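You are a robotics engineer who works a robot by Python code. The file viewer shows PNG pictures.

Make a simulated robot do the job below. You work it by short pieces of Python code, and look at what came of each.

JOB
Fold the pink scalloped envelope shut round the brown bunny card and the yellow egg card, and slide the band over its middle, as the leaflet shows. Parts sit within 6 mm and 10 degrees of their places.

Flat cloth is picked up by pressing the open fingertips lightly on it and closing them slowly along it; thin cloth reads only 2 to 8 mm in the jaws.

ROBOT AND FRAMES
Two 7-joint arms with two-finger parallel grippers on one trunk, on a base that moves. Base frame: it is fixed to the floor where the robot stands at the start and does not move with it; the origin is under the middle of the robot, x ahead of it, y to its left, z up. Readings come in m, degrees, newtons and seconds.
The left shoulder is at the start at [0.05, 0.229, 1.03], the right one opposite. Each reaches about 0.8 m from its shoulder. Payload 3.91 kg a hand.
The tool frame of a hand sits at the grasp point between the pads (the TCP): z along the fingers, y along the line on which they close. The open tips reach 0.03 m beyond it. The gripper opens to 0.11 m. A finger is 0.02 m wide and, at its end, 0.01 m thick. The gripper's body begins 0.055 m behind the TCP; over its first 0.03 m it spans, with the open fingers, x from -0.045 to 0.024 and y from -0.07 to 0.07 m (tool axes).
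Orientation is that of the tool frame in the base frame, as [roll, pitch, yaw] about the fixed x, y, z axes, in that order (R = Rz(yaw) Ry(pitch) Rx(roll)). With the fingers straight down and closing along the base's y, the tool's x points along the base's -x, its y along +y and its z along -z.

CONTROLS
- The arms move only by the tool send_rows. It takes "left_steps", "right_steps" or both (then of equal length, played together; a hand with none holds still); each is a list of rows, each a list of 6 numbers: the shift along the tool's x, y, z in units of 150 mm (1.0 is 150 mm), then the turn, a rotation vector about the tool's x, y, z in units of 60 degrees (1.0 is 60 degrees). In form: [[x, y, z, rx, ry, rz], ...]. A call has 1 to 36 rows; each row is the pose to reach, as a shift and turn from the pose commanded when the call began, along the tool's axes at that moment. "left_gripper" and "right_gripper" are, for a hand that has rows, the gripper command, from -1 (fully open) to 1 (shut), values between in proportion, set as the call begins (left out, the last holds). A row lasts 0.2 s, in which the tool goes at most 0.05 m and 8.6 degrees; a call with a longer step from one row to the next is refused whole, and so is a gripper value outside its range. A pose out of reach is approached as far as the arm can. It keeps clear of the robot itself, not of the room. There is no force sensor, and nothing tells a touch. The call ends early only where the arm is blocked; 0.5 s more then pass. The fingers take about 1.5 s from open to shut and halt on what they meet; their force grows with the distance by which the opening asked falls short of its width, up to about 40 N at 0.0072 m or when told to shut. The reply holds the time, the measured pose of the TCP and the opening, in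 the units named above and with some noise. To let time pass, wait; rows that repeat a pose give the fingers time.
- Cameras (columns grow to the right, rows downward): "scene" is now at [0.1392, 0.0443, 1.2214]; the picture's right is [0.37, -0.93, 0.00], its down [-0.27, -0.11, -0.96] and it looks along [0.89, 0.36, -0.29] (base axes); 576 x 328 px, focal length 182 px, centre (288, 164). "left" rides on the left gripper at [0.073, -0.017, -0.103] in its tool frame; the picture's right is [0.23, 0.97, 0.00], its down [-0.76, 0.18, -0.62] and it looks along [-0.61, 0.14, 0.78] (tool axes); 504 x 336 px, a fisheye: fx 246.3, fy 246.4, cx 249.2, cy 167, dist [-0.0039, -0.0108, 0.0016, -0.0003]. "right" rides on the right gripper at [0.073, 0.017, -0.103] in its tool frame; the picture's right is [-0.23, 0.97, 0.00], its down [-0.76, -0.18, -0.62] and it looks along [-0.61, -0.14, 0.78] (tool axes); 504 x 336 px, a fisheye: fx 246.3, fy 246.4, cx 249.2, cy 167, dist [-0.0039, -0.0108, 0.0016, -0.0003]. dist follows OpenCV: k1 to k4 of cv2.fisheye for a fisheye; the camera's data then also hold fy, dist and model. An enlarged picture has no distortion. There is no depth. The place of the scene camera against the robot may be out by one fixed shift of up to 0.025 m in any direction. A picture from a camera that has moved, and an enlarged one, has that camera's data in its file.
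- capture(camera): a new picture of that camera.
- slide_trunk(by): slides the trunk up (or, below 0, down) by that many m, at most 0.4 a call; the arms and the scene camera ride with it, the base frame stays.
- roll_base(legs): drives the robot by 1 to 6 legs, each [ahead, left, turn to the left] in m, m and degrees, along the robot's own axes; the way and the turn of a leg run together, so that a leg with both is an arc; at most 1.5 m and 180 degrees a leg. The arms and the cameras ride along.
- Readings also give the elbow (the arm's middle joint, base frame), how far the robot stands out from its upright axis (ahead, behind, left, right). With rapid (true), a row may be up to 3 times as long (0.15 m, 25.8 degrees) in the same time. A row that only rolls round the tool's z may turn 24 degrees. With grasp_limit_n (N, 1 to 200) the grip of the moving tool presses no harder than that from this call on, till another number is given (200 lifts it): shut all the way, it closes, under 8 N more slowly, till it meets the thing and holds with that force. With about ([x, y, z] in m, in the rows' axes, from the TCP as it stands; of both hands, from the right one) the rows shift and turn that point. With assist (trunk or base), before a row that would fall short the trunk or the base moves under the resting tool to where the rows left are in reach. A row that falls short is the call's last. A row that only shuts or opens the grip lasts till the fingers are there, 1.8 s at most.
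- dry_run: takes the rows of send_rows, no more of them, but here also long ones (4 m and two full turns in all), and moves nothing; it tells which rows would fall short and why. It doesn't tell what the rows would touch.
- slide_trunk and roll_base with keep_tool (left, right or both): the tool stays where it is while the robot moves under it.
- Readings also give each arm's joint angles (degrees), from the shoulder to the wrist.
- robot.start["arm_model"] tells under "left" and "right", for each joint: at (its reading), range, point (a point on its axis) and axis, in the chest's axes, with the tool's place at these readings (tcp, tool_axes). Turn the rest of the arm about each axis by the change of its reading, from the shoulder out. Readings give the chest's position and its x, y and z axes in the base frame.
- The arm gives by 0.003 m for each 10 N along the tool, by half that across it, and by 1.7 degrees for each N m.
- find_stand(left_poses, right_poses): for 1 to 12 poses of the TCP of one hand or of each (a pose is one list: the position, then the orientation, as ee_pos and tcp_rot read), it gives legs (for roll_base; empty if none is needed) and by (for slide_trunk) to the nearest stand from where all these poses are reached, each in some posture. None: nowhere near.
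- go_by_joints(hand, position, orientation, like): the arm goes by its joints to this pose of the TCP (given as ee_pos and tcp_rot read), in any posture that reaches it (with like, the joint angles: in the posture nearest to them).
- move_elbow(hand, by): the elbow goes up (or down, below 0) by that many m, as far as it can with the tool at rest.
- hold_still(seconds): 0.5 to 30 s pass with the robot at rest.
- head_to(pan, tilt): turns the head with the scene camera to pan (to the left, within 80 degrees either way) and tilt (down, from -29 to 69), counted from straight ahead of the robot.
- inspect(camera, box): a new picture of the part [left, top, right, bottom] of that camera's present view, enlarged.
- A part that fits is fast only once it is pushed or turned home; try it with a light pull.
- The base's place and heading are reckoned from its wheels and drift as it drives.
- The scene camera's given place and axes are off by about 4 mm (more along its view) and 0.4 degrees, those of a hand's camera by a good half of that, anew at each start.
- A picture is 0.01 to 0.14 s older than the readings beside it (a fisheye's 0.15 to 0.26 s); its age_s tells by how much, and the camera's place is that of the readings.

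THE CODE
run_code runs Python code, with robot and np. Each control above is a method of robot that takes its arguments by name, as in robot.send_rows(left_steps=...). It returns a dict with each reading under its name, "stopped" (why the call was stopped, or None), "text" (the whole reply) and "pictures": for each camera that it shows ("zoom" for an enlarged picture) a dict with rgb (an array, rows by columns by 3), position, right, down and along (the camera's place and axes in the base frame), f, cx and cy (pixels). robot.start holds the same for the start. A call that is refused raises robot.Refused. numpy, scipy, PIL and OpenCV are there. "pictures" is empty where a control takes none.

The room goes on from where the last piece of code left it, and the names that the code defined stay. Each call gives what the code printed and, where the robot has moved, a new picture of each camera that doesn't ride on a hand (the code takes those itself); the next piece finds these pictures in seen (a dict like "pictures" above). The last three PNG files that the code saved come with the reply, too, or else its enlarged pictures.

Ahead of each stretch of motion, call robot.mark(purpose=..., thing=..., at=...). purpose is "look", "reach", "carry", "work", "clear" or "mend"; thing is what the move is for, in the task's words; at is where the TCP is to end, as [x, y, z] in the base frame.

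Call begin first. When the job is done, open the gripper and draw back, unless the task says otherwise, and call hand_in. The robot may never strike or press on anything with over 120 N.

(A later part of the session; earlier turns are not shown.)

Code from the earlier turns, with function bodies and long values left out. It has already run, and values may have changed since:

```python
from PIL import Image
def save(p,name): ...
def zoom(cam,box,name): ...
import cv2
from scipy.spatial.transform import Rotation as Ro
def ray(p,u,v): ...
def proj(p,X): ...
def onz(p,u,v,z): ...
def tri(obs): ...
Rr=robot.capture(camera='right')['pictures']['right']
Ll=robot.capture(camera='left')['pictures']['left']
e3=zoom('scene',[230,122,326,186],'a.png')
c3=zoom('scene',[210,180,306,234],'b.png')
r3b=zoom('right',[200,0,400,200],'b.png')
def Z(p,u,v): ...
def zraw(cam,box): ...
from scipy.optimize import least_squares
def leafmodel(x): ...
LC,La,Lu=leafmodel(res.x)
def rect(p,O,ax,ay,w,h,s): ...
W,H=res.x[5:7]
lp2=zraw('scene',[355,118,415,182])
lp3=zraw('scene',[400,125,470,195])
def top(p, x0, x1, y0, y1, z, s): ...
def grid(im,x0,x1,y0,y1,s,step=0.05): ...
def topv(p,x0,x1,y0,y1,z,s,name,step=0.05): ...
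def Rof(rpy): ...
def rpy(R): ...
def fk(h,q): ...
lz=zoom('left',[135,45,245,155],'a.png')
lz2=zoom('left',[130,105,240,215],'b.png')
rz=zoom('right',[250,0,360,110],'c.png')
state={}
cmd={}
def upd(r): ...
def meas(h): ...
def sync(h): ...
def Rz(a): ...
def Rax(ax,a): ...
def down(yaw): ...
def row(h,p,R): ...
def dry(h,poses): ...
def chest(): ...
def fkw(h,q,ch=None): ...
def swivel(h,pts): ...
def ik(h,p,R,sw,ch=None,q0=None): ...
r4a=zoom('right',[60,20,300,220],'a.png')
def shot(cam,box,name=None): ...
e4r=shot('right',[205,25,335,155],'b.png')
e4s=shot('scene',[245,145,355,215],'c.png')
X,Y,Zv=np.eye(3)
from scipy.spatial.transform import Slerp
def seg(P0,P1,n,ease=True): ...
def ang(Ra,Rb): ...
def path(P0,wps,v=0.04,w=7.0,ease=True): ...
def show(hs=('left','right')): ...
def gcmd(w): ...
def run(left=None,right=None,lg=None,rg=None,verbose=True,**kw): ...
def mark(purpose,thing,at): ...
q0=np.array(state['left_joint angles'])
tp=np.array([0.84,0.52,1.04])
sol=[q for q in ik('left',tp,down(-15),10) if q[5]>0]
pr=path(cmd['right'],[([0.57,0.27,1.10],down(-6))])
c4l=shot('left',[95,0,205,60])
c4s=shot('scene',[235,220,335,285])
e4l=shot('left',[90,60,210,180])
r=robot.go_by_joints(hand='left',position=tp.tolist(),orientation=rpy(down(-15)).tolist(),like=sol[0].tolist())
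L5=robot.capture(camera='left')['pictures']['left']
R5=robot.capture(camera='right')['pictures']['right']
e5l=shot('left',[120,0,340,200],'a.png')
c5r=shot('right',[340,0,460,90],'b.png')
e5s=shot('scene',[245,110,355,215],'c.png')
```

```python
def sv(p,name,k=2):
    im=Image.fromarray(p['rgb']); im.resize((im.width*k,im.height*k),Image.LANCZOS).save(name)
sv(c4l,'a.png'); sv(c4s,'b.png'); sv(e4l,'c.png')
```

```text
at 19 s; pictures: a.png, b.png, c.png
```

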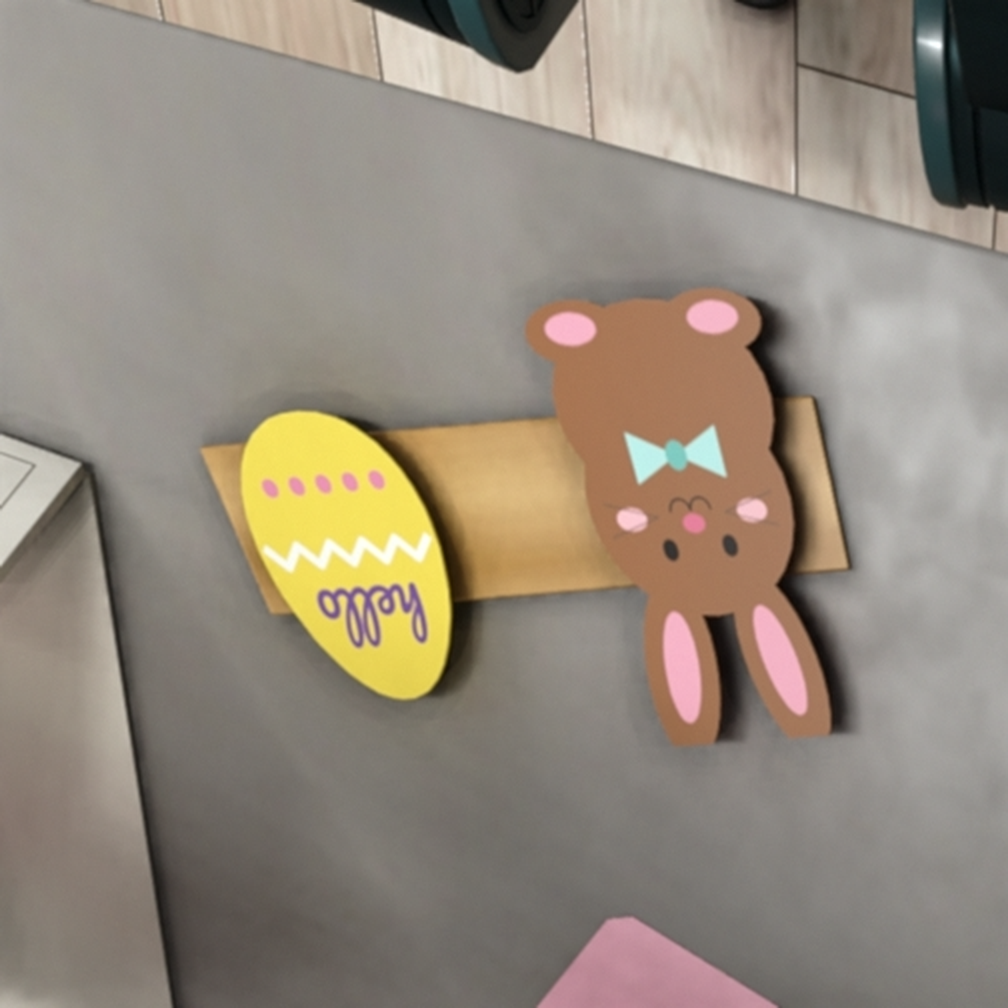

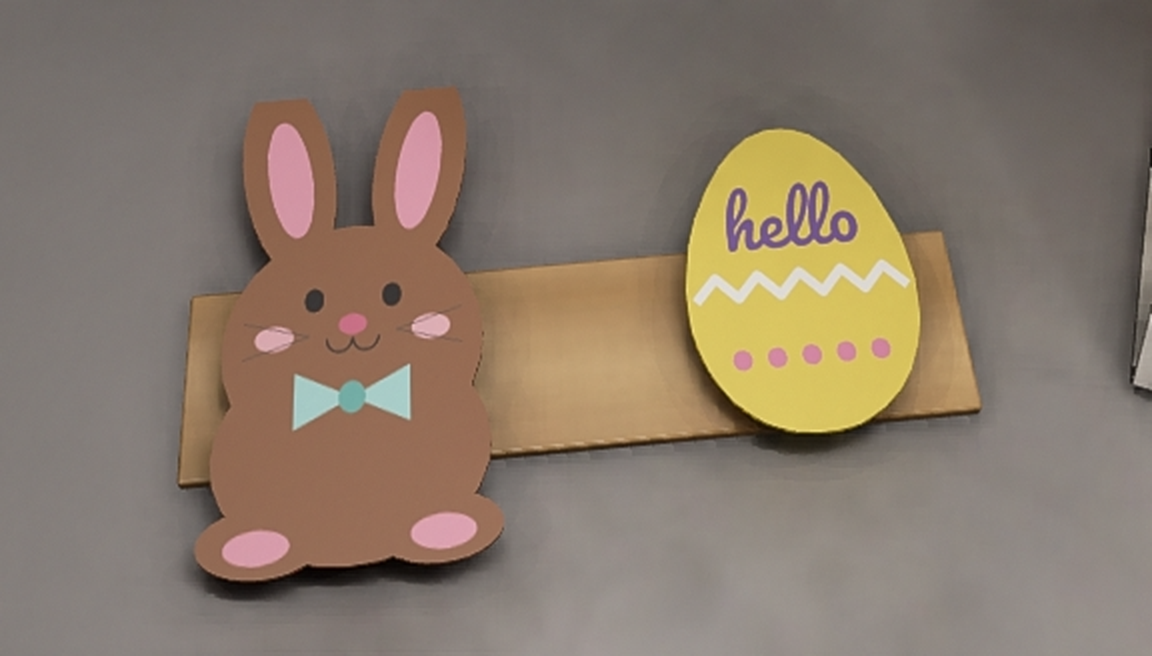

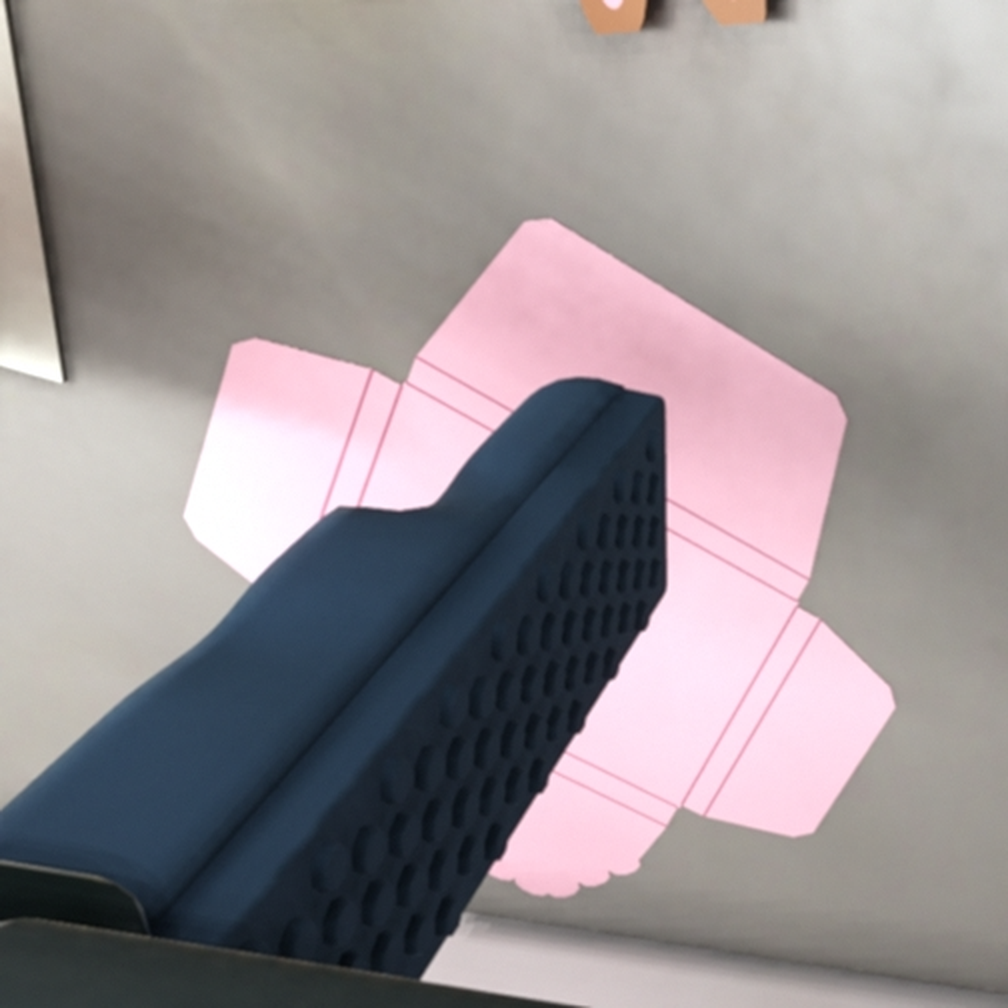

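```python
CAL={c:np.zeros(6) for c in('left','right','scene')}
def cal(p,d=None):
    d=CAL[p['cam']] if d is None else d
    A=np.array([p['right'],p['down'],p['along']]).T
    U,_,Vt=np.linalg.svd(A); A=U@Vt
    q=dict(p); q['position']=np.array(p['position'])+A@d[:3]; B=A@Ro.from_rotvec(d[3:]).as_matrix()
    q['right'],q['down'],q['along']=B.T; return q
for p_,c_ in[(e3,'scene'),(c3,'scene'),(r3b,'right'),(lz,'left'),(lz2,'left'),(rz,'right'),(r4a,'right')]: p_['cam']=c_
OBS=[ # picture, stand, {name:uv at 2x}
(e4r,1,dict(BR=(309,421),BL=(753,495),TR=(264,750),TL=(654,807),gBR=(319,383),gBL=(762,458),gRb=(277,420),gRt=(238,742),gLb=(780,503),gLt=(683,807),gTR=(262,782),gTL=(642,836),bf1=(432,141),bf0=(403,161),bf2=(766,203),bf3=(780,228),rf0=(163,440),rf1=(144,459),rf2=(128,679),rf3=(142,699),lf0=(871,555),lf1=(880,577),lf2=(804,780),lf3=(785,793))),
(e4s,1,dict(BR=(650,487),BL=(293,303),TR=(803,275),TL=(471,129),gBR=(627,510),gBL=(273,324),gRb=(682,497),gRt=(827,290),gLb=(273,290),gLt=(447,123),gTR=(816,254),gTL=(490,114),bf2=(191,485),bf3=(188,466),rf2=(913,367),rf3=(906,349),lf0=(218,233),lf1=(218,217))),
(e5l,1,dict(BR=(368,295),BL=(815,530),TL=(646,795),gBR=(385,250),gBL=(833,496),gRb=(330,280),gLb=(836,549),gLt=(669,801),gTL=(629,817),bf2=(921,206),bf3=(928,244),rf0=(190,258),rf1=(163,274),rf2=(128,529),rf3=(145,555),lf0=(901,623),lf1=(902,646),lf2=(782,805),lf3=(761,812))),
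(e4l,1,dict(BR=(404,383),BL=(798,603),TL=(681,806),gBR=(416,357),gBL=(809,579),gRb=(372,369),gLb=(821,619),gLt=(706,816),gTL=(667,825),bf1=(551,219),bf0=(526,222),bf2=(839,397),bf3=(847,420),rf0=(255,338),rf1=(232,345),rf2=(183,516),lf0=(891,687),lf1=(896,707),lf2=(815,833),lf3=(795,837))),
(c4l,1,dict(nose=(694,523),knot=(676,455),eyeR=(671,550),eyeL=(730,545),footR=(570,328),footL=(712,316),dot1=(376,480),dot5=(270,488),brd1=(201,448),brd2=(812,397),brd3=(849,568),brd4=(271,614),bf1=(632,917))),
(c4s,1,dict(nose=(353,323),knot=(351,397),eyeR=(391,293),eyeL=(314,300),footR=(444,530),footL=(256,549),dot1=(743,360),dot5=(880,348),brd1=(980,408),brd2=(178,484),brd3=(192,297),brd4=(942,231))),
(c5r,1,dict(nose=(560,588),knot=(564,533),eyeR=(526,624),eyeL=(592,591),footR=(491,469),footL=(657,377),dot1=(250,697),dot5=(152,749),brd1=(65,747),brd4=(90,847),bf1=(331,951),bf2=(544,986))),
(r4a,1,dict(nose=(890,36),eyeR=(880,61),eyeL=(910,39),dot1=(734,113),dot5=(689,150),brd1=(651,153),brd4=(693,229),bf1=(881,311))),
(lz,0,dict(nose=(694,366),knot=(684,303),eyeR=(665,391),eyeL=(731,387),footR=(587,186),footL=(745,179),dot1=(347,319),dot5=(227,324),brd1=(146,272),brd2=(836,239),brd3=(853,400),brd4=(195,429),bf1=(553,726),bf2=(832,892),bf3=(839,913),BR=(368,873),gBR=(388,850))),
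(rz,0,dict(nose=(623,261),knot=(606,197),eyeR=(597,303),eyeL=(661,265),footR=(501,121),footL=(653,25),dot1=(301,384),dot5=(199,446),brd1=(115,444),brd2=(730,62),brd3=(765,231),brd4=(174,577),bf1=(513,728),bf2=(796,783),bf3=(806,803),BR=(369,949),gBR=(381,920))),
(lz2,0,dict(BR=(365,325),TR=(219,571),TL=(619,763),BL=(788,554),gBR=(386,300),gBL=(805,530),gLb=(812,573),gLt=(644,772),gRt=(191,552),gRb=(332,312))),
(r3b,0,dict(BR=(406,629),TR=(355,780),TL=(551,812),nose=(551,229),knot=(542,192),dot1=(365,300),dot5=(306,336))),
(e3,0,dict(BR=(623,484),TR=(803,314),TL=(505,186),BL=(311,329),gBR=(601,503),gBL=(291,348))),
(c3,0,dict(nose=(335,321),knot=(325,379),footL=(215,497),footR=(398,486),dot1=(709,358),dot5=(845,351),brd1=(945,418),brd4=(933,270),brd2=(156,459))),
]
def grp(n): return 1 if n in('nose','knot','eyeR','eyeL','footR','footL') else 2 if n.startswith('dot') else 3 if n.startswith('brd') else 0
names=sorted({n for o in OBS for n in o[2]})
x0p=[]
for n in names:
    o=[o for o in OBS if n in o[2]][0]; x0p+=list(onz(o[0],o[2][n][0]/2,o[2][n][1]/2,0.88)[:2])
def toolpose_from_cam(p): pass
FT=[] # (picture, world point, uv)
pL,RL=meas('left')
def ftip(P,w,sx,sy): return P[0]+P[1]@np.array([sx*0.01,sy*w/2,0.03])
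for sx,sy,uv in[(1,-1,(279,565)),(-1,-1,(280,677)),(1,1,(941,708)),(-1,1,(892,795))]:
    print(proj(e5l,ftip((pL,RL),0.11,sx,sy))*2,uv)
def resid(x):
    D={c:x[6*i:6*i+6] for i,c in enumerate(('left','right','scene'))}; b=x[18:21]; zs=x[21:25]; Pxy=x[25:25+2*len(names)].reshape(-1,2); pj=x[25+2*len(names):].reshape(-1,3)
    PT={n:np.r_[Pxy[i],zs[grp(n)]] for i,n in enumerate(names)}
    out=[]
    for k,(p,s,d) in enumerate(OBS):
        q=cal(p,D[p['cam']]); Xs=np.array([PT[n] for n in d])
        if s==0: Xs=(Xs-[0.3,0.47,0])@Rz(b[2]).T+[0.3,0.47,0]+[b[0],b[1],0]
        out+=list(((proj(q,Xs+pj[k])*2-0.5-np.array(list(d.values())))/1.2).ravel())
        out+=list(pj[k]/0.0004)
    for c in D:
        out+=list(D[c][:3]/(0.0025 if c!='scene' else 0.012))+list(D[c][3:]/np.radians(0.25 if c!='scene' else 0.4))
    out+=list(b/[0.01,0.01,0.5])
    return np.array(out)
x0=np.r_[np.zeros(21),0.875,0.89,0.89,0.878,x0p,np.zeros(3*len(OBS))]
sol_=least_squares(resid,x0,x_scale=0.001,loss='soft_l1'); x=sol_.x
cov=np.linalg.inv(sol_.jac.T@sol_.jac); sd=np.sqrt(np.diag(cov))
print('rms',np.sqrt(np.mean(sol_.fun**2)))
for i,c in enumerate(('left','right','scene')): print(c,x[6*i:6*i+3]*1000,np.degrees(x[6*i+3:6*i+6]),sd[6*i:6*i+3]*1000); CAL[c]=x[6*i:6*i+6]
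print(x[18:21],'z',x[21:25],sd[21:25])
PT={n:np.r_[x[25+2*i:27+2*i],x[21+grp(n)]] for i,n in enumerate(names)}
for n in names: print(n,PT[n])
for sx,sy,uv in[(1,-1,(279,565)),(-1,-1,(280,677)),(1,1,(941,708)),(-1,1,(892,795))]:
    print(proj(cal(e5l),ftip((pL,RL),0.11,sx,sy))*2,uv)
```

```text
[299.2203 578.9222] (279, 565)
[298.2856 686.1053] (280, 677)
[924.4071 713.8103] (941, 708)
[877.8505 800.9543] (892, 795)
rms 0.5525479606623066
left [-0.9157 -0.0497  1.5282] [-0.1795  0.1859  0.0438] [2.1524 1.8688 2.4182]
right [-2.2921  0.3084 -2.3224] [-0.1188  0.1012 -0.1796] [2.2262 1.8307 2.3835]
scene [-1.226  10.8991  8.9777] [ 0.0623  0.1153 -0.1163] [2.4607 2.0801 2.3606]
[0.0004 0.0009 0.0452] z [0.8637 0.8789 0.8787 0.8663] [0.0023 0.0023 0.0023 0.0023]
BL [0.8641 0.5864 0.8637]
BR [0.794  0.4544 0.8637]
TL [0.969  0.5311 0.8637]
TR [0.8985 0.3993 0.8637]
bf0 [0.7334 0.5055 0.8637]
bf1 [0.7313 0.5146 0.8637]
bf2 [0.7791 0.6049 0.8637]
bf3 [0.7872 0.6079 0.8637]
brd1 [0.6115 0.4106 0.8663]
brd2 [0.577  0.5899 0.8663]
brd3 [0.6174 0.5978 0.8663]
brd4 [0.652  0.4181 0.8663]
dot1 [0.6117 0.4659 0.8787]
dot5 [0.6177 0.4346 0.8787]
eyeL [0.6147 0.566  0.8789]
eyeR [0.6181 0.5485 0.8789]
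footL [0.5627 0.5671 0.8789]
footR [0.5702 0.5279 0.8789]
gBL [0.8531 0.5913 0.8637]
gBR [0.7839 0.461  0.8637]
gLb [0.8702 0.5947 0.8637]
gLt [0.9725 0.541  0.8637]
gRb [0.7904 0.4445 0.8637]
gRt [0.892  0.391  0.8637]
gTL [0.9799 0.5241 0.8637]
gTR [0.9106 0.3939 0.8637]
knot [0.5948 0.553  0.8789]
lf0 [0.8977 0.6212 0.8637]
lf1 [0.9065 0.6231 0.8637]
lf2 [0.9761 0.5869 0.8637]
lf3 [0.9793 0.5788 0.8637]
nose [0.6105 0.556  0.8789]
rf0 [0.7841 0.4073 0.8637]
rf1 [0.7876 0.3988 0.8637]
rf2 [0.8564 0.3625 0.8637]
rf3 [0.8652 0.3646 0.8637]
[297.836  573.4047] (279, 565)
[296.915  682.1996] (280, 677)
[929.6088 710.0938] (941, 708)
[882.0697 798.0953] (892, 795)
at 19 s; pictures: none, as the robot has not moved
```

```python
def projc(p,X): return proj(cal(p),X)
def rect(p,O,ax,ay,w,h,s):
    U,V=np.meshgrid((np.arange(int(w*s))+0.5)/s,(np.arange(int(h*s))+0.5)/s)
    X=O+U[...,None]*ax+V[...,None]*ay
    uv=(proj(cal(p) if 'cam' in p else p,X)-0.5).astype(np.float32)
    return cv2.remap(p['rgb'],uv[...,0],uv[...,1],cv2.INTER_CUBIC)
def O2(p,u,v): return (cal(p),(u+0.5)/2,(v+0.5)/2)
Ec=(PT['BL']+PT['BR']+PT['TL']+PT['TR'])/4
v=(PT['TL']+PT['TR']-PT['BL']-PT['BR'])[:2]; u=(PT['BR']+PT['TR']-PT['BL']-PT['TL'])[:2]
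Eyaw=(np.degrees(np.arctan2(v[1],v[0]))+np.degrees(np.arctan2(u[1],u[0]))+90)/2
print(Ec,Eyaw)
def EA(yaw): return np.array([Rz(yaw)@-Y,Rz(yaw)@X,Zv]).T
EM={n:(PT[n]-Ec)@EA(Eyaw) for n in names if grp(n)==0}
for n in EM: print(n,np.round(EM[n][:2]*1000,1))
# card outlines
def outline(p,O,yaw,z,col):
    s=6000; A=EA(yaw); im=rect(p,np.r_[O[:2],z]-A[:,0]*0.05+A[:,1]*0.085,A[:,0],-A[:,1],0.1,0.14,s); return im
v=PT['footR']-PT['footL']; Byaw=np.degrees(np.arctan2(v[1],v[0]))+90
v=PT['dot5']-PT['dot1']; Gyaw=np.degrees(np.arctan2(v[1],v[0]))+90
print(Byaw,Gyaw)
Gd=(PT['dot1']+PT['dot5'])/2
imb=outline(c4s,PT['knot'],Byaw,0.8788,0); img=outline(c4s,Gd,Gyaw,0.8788,0)
hsv=cv2.cvtColor(img,cv2.COLOR_RGB2HSV); m=((hsv[...,0]>22)&(hsv[...,0]<35)&(hsv[...,1]>110)).astype(np.uint8)
c=max(cv2.findContours(m,cv2.RETR_EXTERNAL,cv2.CHAIN_APPROX_NONE)[0],key=len)[:,0,:]
EGG=np.c_[(c[:,0]+0.5)/6000-0.05,0.085-(c[:,1]+0.5)/6000]
print('egg rel. middle dot',EGG.min(0),EGG.max(0))
def g2(im):
    im=im.copy()
    for k in range(-4,5): cv2.line(im,(300+60*k,0),(300+60*k,840),(0,0,255) if k else (255,0,0),1)
    for k in range(-5,9): cv2.line(im,(0,510-60*k),(600,510-60*k),(0,0,255) if k else (255,0,0),1)
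    return im
Image.fromarray(np.hstack([g2(imb),g2(img)])).save('a.png')
# leaflet panels, closer view
lq2=shot('scene',[413,168,483,232]); lq1=shot('right',[170,130,290,210],'b.png')
```

```text
[0.8814 0.4928 0.8637] -27.92004165793766
BL [-74.6 -59.1]
BR [ 74.9 -59.3]
TL [-74.9  59.5]
TR [74.6 58.9]
bf0 [  58.1 -136.7]
bf1 [  51.  -142.9]
bf2 [ -51.1 -142.9]
bf3 [ -57.6 -137.1]
gBL [-73.7 -71.1]
gBR [ 73.7 -71.2]
gLb [-84.8 -57.6]
gLt [-85.2  57.9]
gRb [ 85.3 -57.8]
gRt [85. 57.]
gTL [-73.8  72.4]
gTR [73.7 72.1]
lf0 [-121.   -45.7]
lf1 [-126.9  -38.8]
lf2 [-127.5   39.7]
lf3 [-121.8   46.3]
rf0 [121.1 -45.9]
rf1 [127.  -38.9]
rf2 [126.8  38.9]
rf3 [120.9  45.7]
10.877556710129369 10.815175777890019
egg rel. middle dot [-0.0276 -0.0171] [0.0264 0.0549]
at 19 s; pictures: a.png, b.png
```

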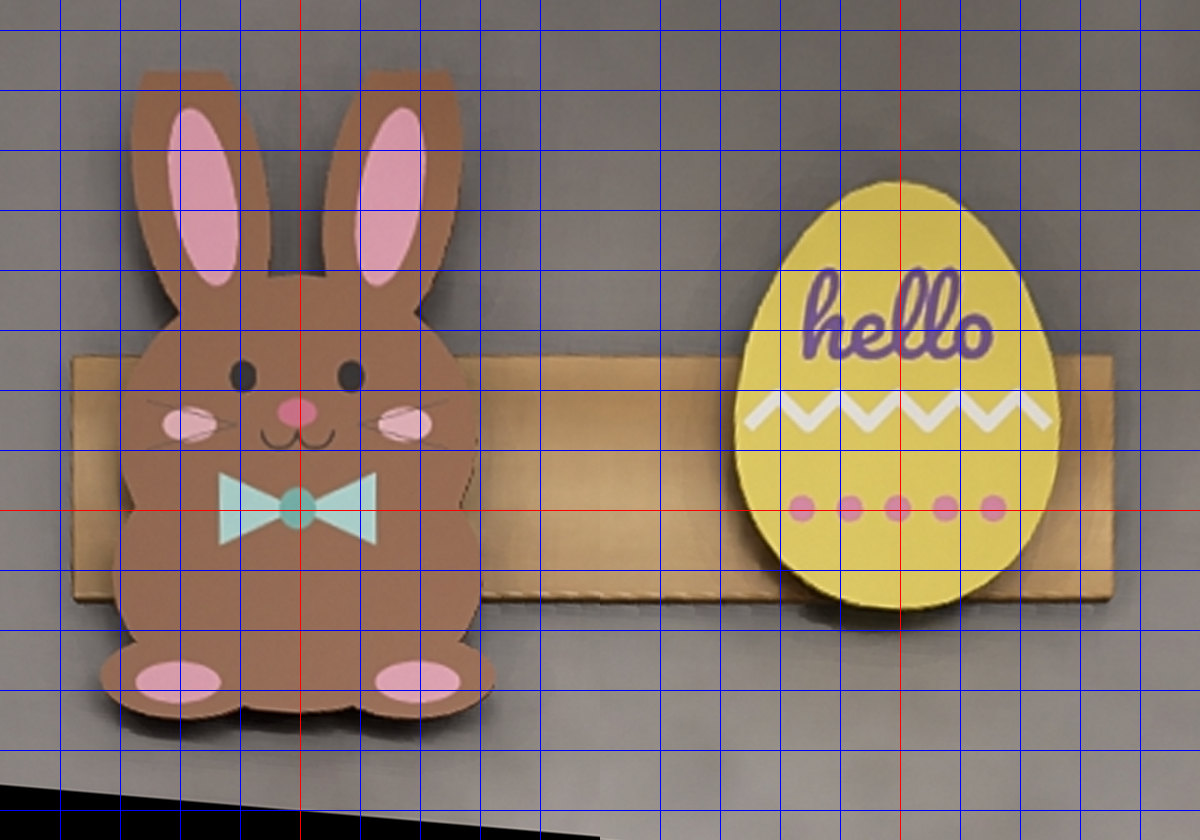

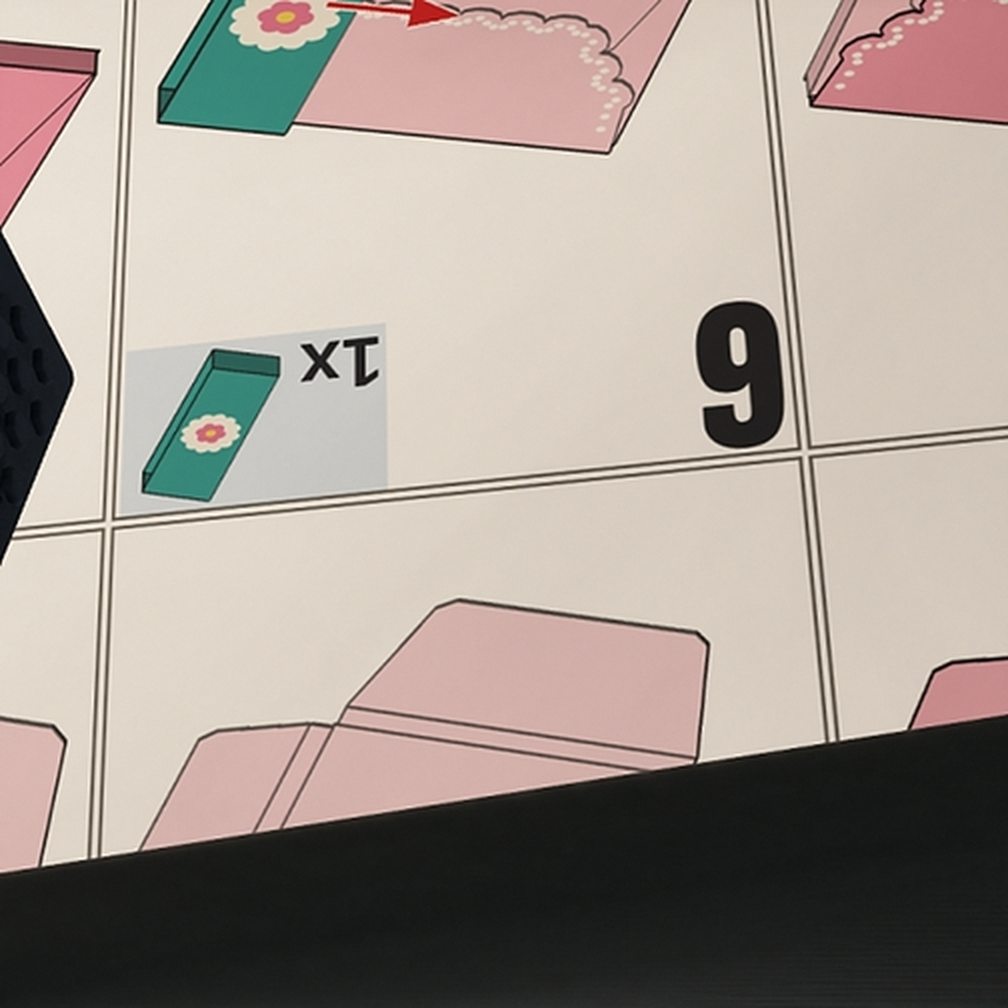

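```python
def rect_old(p,O,ax,ay,w,h,s):
    U,V=np.meshgrid(np.arange(int(w*s))/s,np.arange(int(h*s))/s)
    uv=proj(p,O+U[...,None]*ax+V[...,None]*ay).astype(np.float32)
    return cv2.remap(p['rgb'],uv[...,0],uv[...,1],cv2.INTER_CUBIC)
I2=rect_old(lp2,LC[0]+La*W*0.25-Lu*0.025,La,-Lu,W*0.26,0.14,8000); I3=rect_old(lp3,LC[0]+La*W*0.49-Lu*0.025,La,-Lu,W*0.26,0.14,8000)
def aff(d):
    A=np.array([[*k,1] for k in d]); B=np.array(list(d.values()),float); M=np.linalg.lstsq(A,B,rcond=None)[0]; print('fit',np.abs(A@M-B).max()); return M
M2=aff({(-75,-59):(176,735),(75,-59):(558,829),(75,59):(670,627),(-73.7,-71):(167,757),(73.7,-71):(545,851),(73.7,72):(679,604),(85,57.5):(694,636),(85,-57.5):(587,834),(-85,-57.5):(151,726)})
M3=aff({(-73.7,-71):(97,682),(73.7,-71):(586,803),(-73.7,72):(275,364),(73.7,72):(758,482),(75,-59):(603,777),(-75,-59):(108,657),(51,-143):(421,943),(-51,-143):(86,859)})
print(M2,M3)
def unsh(I,M,off=(0,0)):
    U,V=np.meshgrid((np.arange(700)-350)/4.,(300-np.arange(600))/4.)
    uv=(np.stack([U,V,np.ones_like(U)],-1)@M+off).astype(np.float32)
    im=cv2.remap(I,uv[...,0],uv[...,1],cv2.INTER_CUBIC)
    for k in range(-8,9): cv2.line(im,(350+40*k,0),(350+40*k,600),(0,0,255) if k else (255,0,0),1)
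    for k in range(-7,8): cv2.line(im,(0,300-40*k),(700,300-40*k),(0,0,255) if k else (255,0,0),1)
    return im
k3=np.linalg.solve(M3[:2].T,np.array([296,595])-M3[2]); print('knot',k3)
off=np.array([321,569])-np.r_[k3,1]@M2; print(off)
Image.fromarray(np.hstack([unsh(I2,M2,off),unsh(I3,M3)])).save('a.png')
```

```text
fit 1.2042337867643482
fit 2.348815076979804
[[  2.559    0.6336]
 [  0.9389  -1.7214]
 [422.6739 681.0971]] [[  3.2962   0.8093]
 [  1.2236  -2.2256]
 [428.2356 584.0378]]
knot [-33.735  -17.1926]
[   0.7945 -120.3181]
at 19 s; pictures: a.png
```

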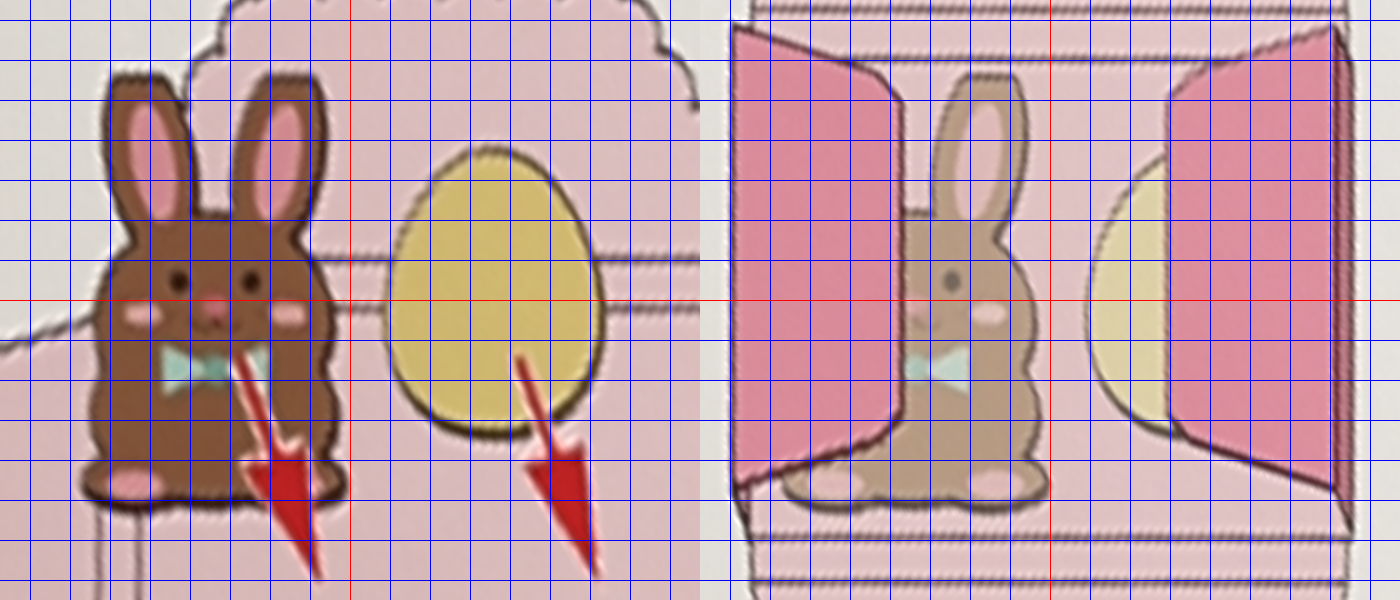

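```python
ZT=0.863
eb=[onz(*O2(e5s,298,205),ZT),onz(*O2(e5s,55,652),ZT),onz(*O2(e5s,985,278),ZT)]
print(eb, np.degrees(np.arctan2(*(eb[0]-eb[1])[[1,0]])))
print('front',onz(*O2(c5r,0,445),ZT),onz(*O2(c5r,1000,128),ZT),'left',onz(*O2(c5r,1005,625),ZT),onz(*O2(c5r,772,1005),ZT))
mark('reach','pink scalloped envelope',[Ec[0]-0.015,Ec[1]+0.008,0.893])
pc=Ec+EA(Eyaw)@[0,-0.015,0]
P=path(cmd['left'],[([pc[0],pc[1],0.902],down(Eyaw))],v=0.03)
print(dry('left',P))
r=run(left=P)
e6l=shot('left',[100,20,400,220],'a.png')
e6s=shot('scene',[255,140,345,200],'b.png')
```

```text
[array([1.0612, 0.6842, 0.863 ]), array([0.7067, 0.7123, 0.863 ]), array([1.0298, 0.2326, 0.863 ])] -4.53129727714872
front [0.5187 0.3965 0.863 ] [0.5394 0.6479 0.863 ] left [0.6774 0.7156 0.863 ] [0.8235 0.7044 0.863 ]
every row is in reach
t 20.8 chest [0.3095, 0.4726, 1.1896]
left p [0.8674 0.4986 0.8998] err mm [-0.7 -1.2 -2.2] rpy [179.6, -0.1, 151.9] rerr [ 0.4  -0.1  -0.18] w 0.1099 q [85.3, 15.9, -101.6, 66.3, -89.3, 76.7, -151.1] el [0.6882, 0.7318, 1.1583]
at 21 s; pictures: scene, a.png, b.png
```

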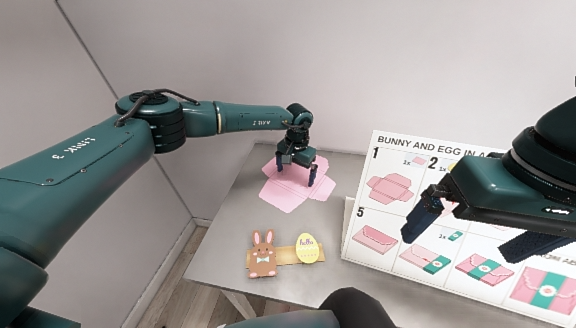

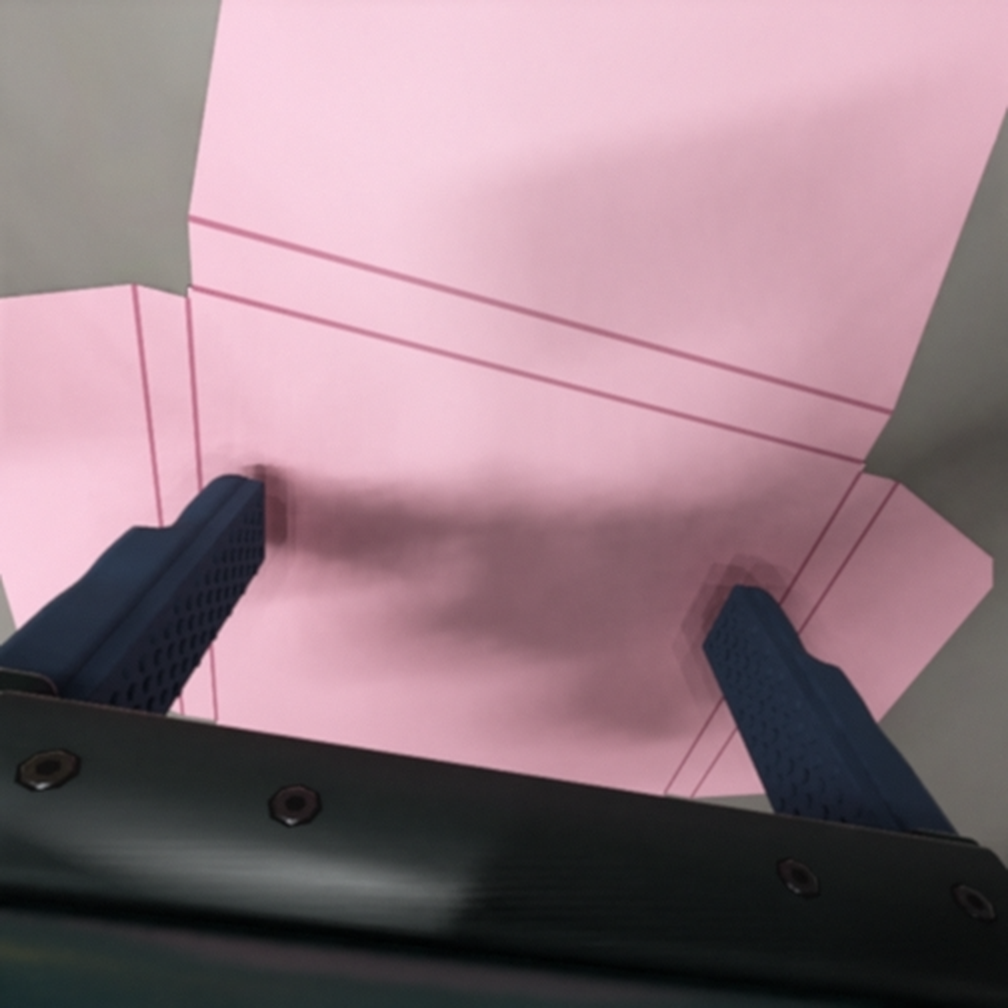

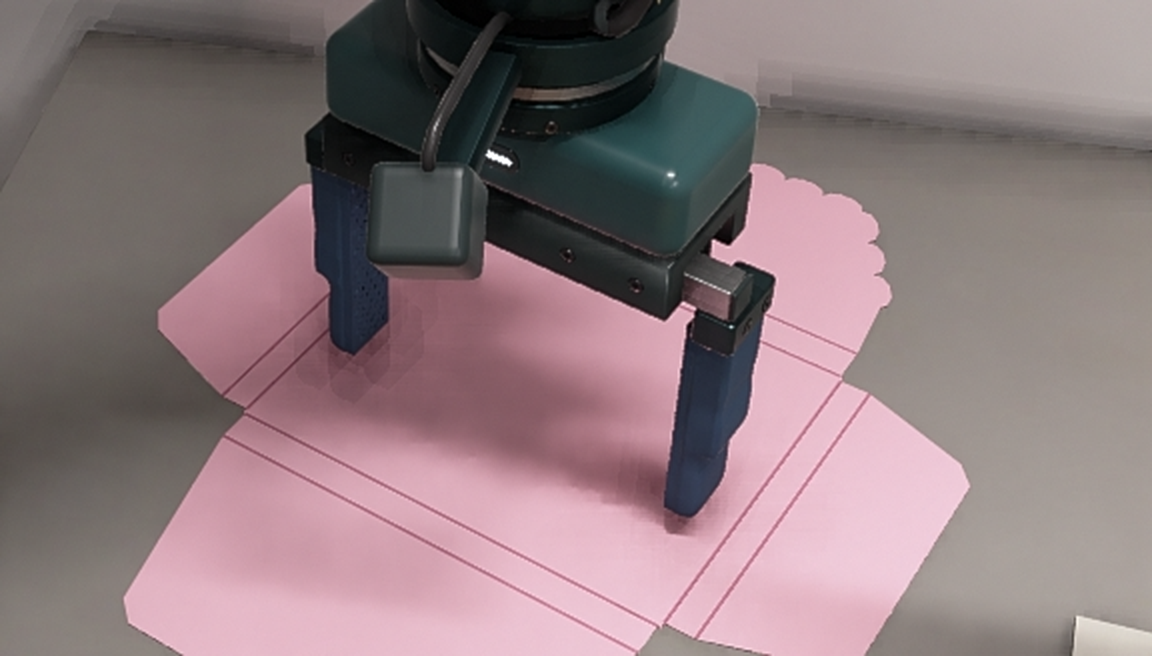

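```python
def camT(p):
    A=np.array([p['right'],p['down'],p['along']]).T; U,_,Vt=np.linalg.svd(A); return np.array(p['position']),U@Vt
MNT={}
for h in('left','right'):
    p=robot.start['pictures'].get(h) or {'left':Ll,'right':Rr}[h]
    c,A=camT(p); R=Rof(robot.start[h+'_tcp_rot']); t=np.array(robot.start[h+'_ee_pos'])
    MNT[h]=(R.T@(c-t),R.T@A); print(h,MNT[h][0],MNT[h][1].T.ravel())
def tool_of(p,h=None):
    h=h or p['cam']; c,A=camT(p); R=A@MNT[h][1].T; return c-R@MNT[h][0],R
def now(h,n=1):
    Ps=[tool_of(robot.capture(camera=h)['pictures'][h],h) for i in range(n)]
    return np.mean([P[0] for P in Ps],0),Ro.from_matrix([P[1] for P in Ps]).mean().as_matrix()
for i in range(3):
    P=now('left'); print(P[0],rpy(P[1]))
print(robot.capture(camera='left').keys())
P=tool_of(e5l); print(P[0],rpy(P[1]))
OBS.append((e6l,1,dict(BR=(189,289),BL=(863,465),gBR=(190,218),gBL=(892,411),gRb=(134,285),gLb=(897,483),lf0=(993,559),lf1=(993,587))))
x0=np.r_[x,np.zeros(3)]
sol_=least_squares(resid,x0,x_scale=0.001,loss='soft_l1'); x=sol_.x
cov=np.linalg.inv(sol_.jac.T@sol_.jac); sd=np.sqrt(np.diag(cov))
for i,c in enumerate(('left','right','scene')): print(c,x[6*i:6*i+3]*1000,np.degrees(x[6*i+3:6*i+6]),sd[6*i:6*i+3]*1000); CAL[c]=x[6*i:6*i+6]
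print(x[18:21],'z',x[21:25],sd[21:25],x[-3:])
```

```text
left [ 0.0736 -0.0175 -0.1033] [ 0.2284  0.9736  0.0002 -0.7603  0.1785 -0.6246 -0.6081  0.1425  0.7809]
right [ 0.0727  0.016  -0.1038] [-0.2256  0.9742  0.0005 -0.7619 -0.1761 -0.6233 -0.6072 -0.141   0.782 ]
[0.8661 0.4985 0.9004] [179.6143  -0.241  152.0532]
[0.8661 0.4985 0.9004] [179.6143  -0.241  152.0532]
[0.8661 0.4985 0.9004] [179.6143  -0.241  152.0532]
dict_keys(['stopped', 'text', 'taken', 'pictures'])
[0.8404 0.5205 1.0407] [-179.8156   -0.1316  165.008 ]
left [-0.6354  0.1103  1.4234] [-0.1734  0.2032  0.0431] [1.7256 1.6667 2.2067]
right [-2.2459 -0.0114 -2.4284] [-0.1476  0.1134 -0.1576] [1.8665 1.6947 2.1889]
scene [-1.4455 11.2564  8.9082] [ 0.0896  0.1159 -0.1014] [2.0996 1.9872 2.0397]
[0.0005 0.0009 0.0545] z [0.8633 0.8785 0.8784 0.8659] [0.0023 0.0023 0.0023 0.0023] [-0.     -0.     -0.0003]
at 21 s; pictures: none, as the robot has not moved
```

```python
def resync(h): cmd[h]=now(h)
resync('left')
def rep(h):
    P=now(h); print(h,'cam-pose',P[0],'err mm',np.round((P[0]-cmd[h][0])*1000,1),'rerr',np.round(np.degrees(Ro.from_matrix(P[1]@cmd[h][1].T).as_rotvec()),2)); return P
mark('work','pink scalloped envelope',[pc[0],pc[1],0.891])
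P=path(cmd['left'],[([pc[0],pc[1],0.8910],down(Eyaw))],v=0.003)
r=run(left=P); rep('left')
e7l=shot('left',[100,20,400,220],'a.png')
e7s=shot('scene',[255,140,345,200],'b.png')
```

```text
t 22.2 chest [0.3096, 0.4726, 1.1895]
left p [0.8697 0.4999 0.8915] err mm [1.6 0.1 0.5] rpy [179.9, 0.2, 152.2] rerr [-0.01 -0.22  0.12] w 0.1099 q [84.4, 16.1, -101.7, 65.6, -89.6, 75.5, -151.8] el [0.6921, 0.7287, 1.1553]
left cam-pose [0.8701 0.5008 0.8914] err mm [1.9 0.9 0.4] rerr [-0.12 -0.13  0.09]
at 22 s; pictures: scene, a.png, b.png
```

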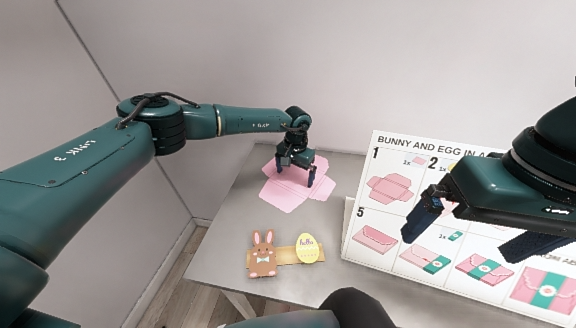

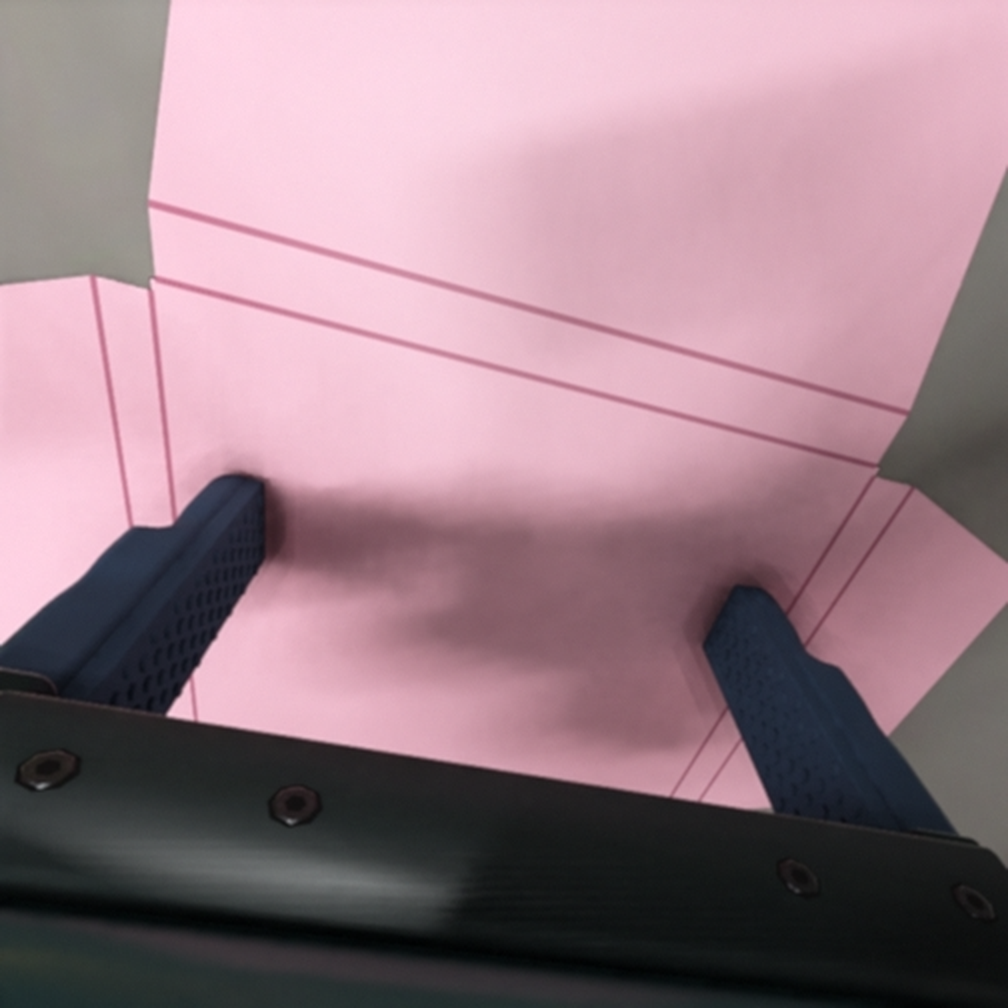

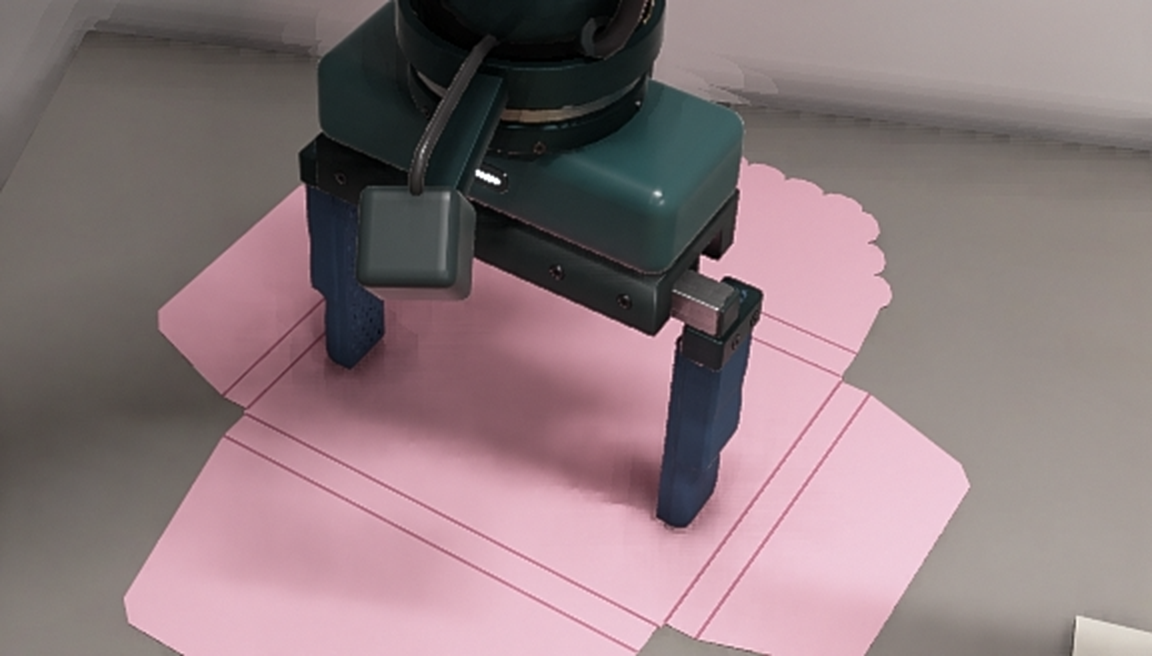

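```python
def T(p,R): M=np.eye(4); M[:3,:3]=R; M[:3,3]=p; return M
Tt=T(tp,down(-15))@np.linalg.inv(T([0.8407,0.5214,1.0407],Rof([-179.8,0.1,165.0])))@T([pc[0],pc[1],0.902],down(Eyaw))
print('true cmd 1',Tt[:3,3],rpy(Tt[:3,:3]))
Tt=Tt@np.linalg.inv(T([0.8661,0.4985,0.9004],Rof([179.6143,-0.241,152.0532])))@T(*cmd['left'])
print('true cmd 2',Tt[:3,3],rpy(Tt[:3,:3]))
f1=shot('scene',[268,158,292,174],'a.png'); f2=shot('scene',[298,176,322,192],'b.png')
fl=shot('left',[130,80,190,140]); fr=shot('left',[305,115,365,175])
Image.fromarray(np.hstack([fl['rgb'],fr['rgb']])).save('c.png')
print(tri([O2(e7l,264,481),O2(e7s,658,518)]),tri([O2(e7l,737,586),O2(e7s,347,367)]))
```

```text
true cmd 1 [0.8673 0.499  0.9012] [179.8274  -0.1422 152.0803]
true cmd 2 [0.8694 0.5002 0.8918] [-179.7868    0.0987  152.108 ]
(array([0.8333, 0.4575, 0.8648]), [0.00022354611105058846, 0.00022354611105045445]) (array([0.8899, 0.5583, 0.8603]), [0.0009049056398780517, 0.0009049056398779314])
at 22 s; pictures: a.png, b.png, c.png
```

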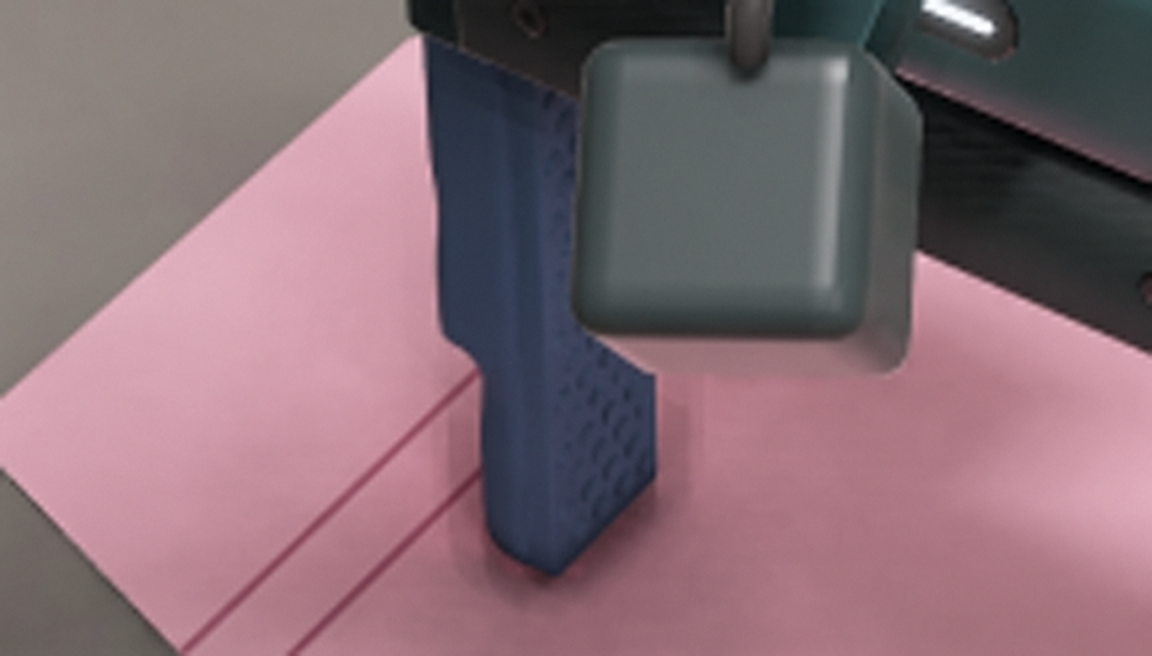

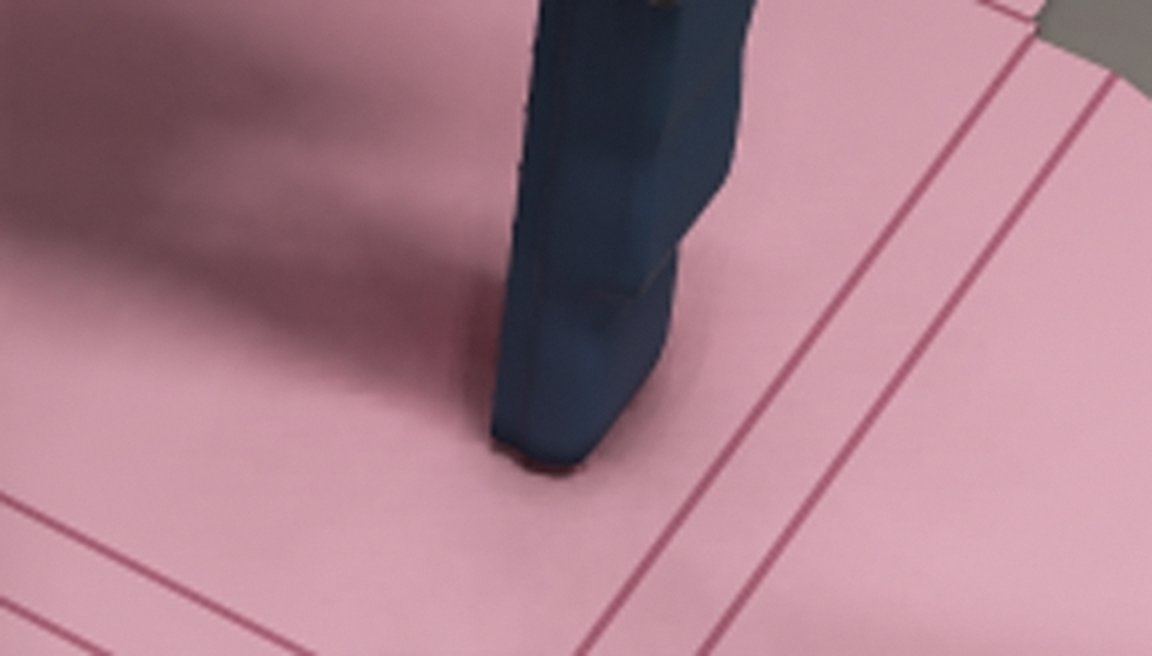

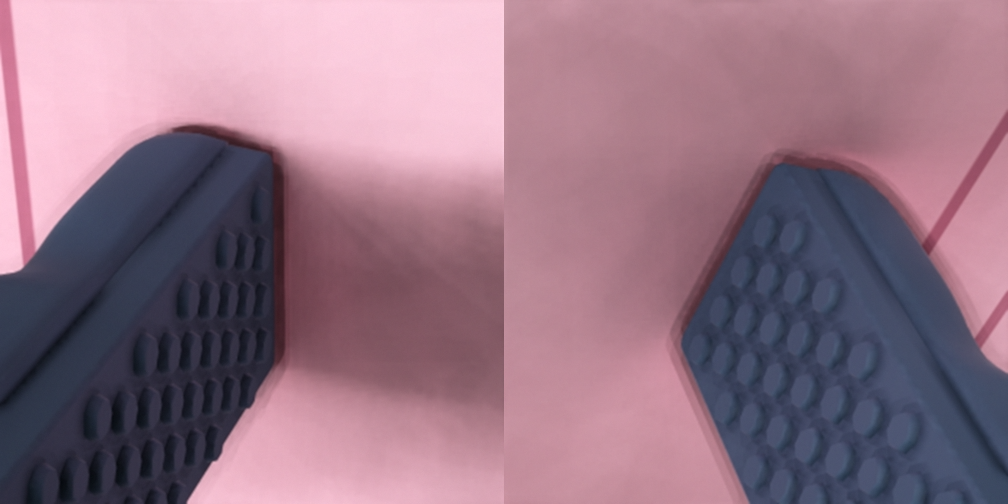

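```python
cmd['left']=(Tt[:3,3].copy(),Tt[:3,:3].copy())
p0=cmd['left'][0]
P=path(cmd['left'],[([p0[0],p0[1],0.8878],down(Eyaw))],v=0.002)
r=run(left=P); rep('left')
fl=shot('left',[130,80,190,140]); fr=shot('left',[305,115,365,175])
Image.fromarray(np.hstack([fl['rgb'],fr['rgb']])).save('c.png')
```

```text
t 22.9 chest [0.3091, 0.4727, 1.1897]
left p [0.8697 0.4999 0.891 ] err mm [ 0.3 -0.3  3.2] rpy [179.9, 0.3, 152.2] rerr [-0.05 -0.31  0.12] w 0.1099 q [84.2, 16.0, -101.7, 65.4, -89.7, 75.4, -151.8] el [0.6904, 0.7277, 1.1557]
left cam-pose [0.8701 0.5008 0.891 ] err mm [0.7 0.6 3.2] rerr [-0.14 -0.17  0.09]
at 23 s; pictures: scene, c.png
```

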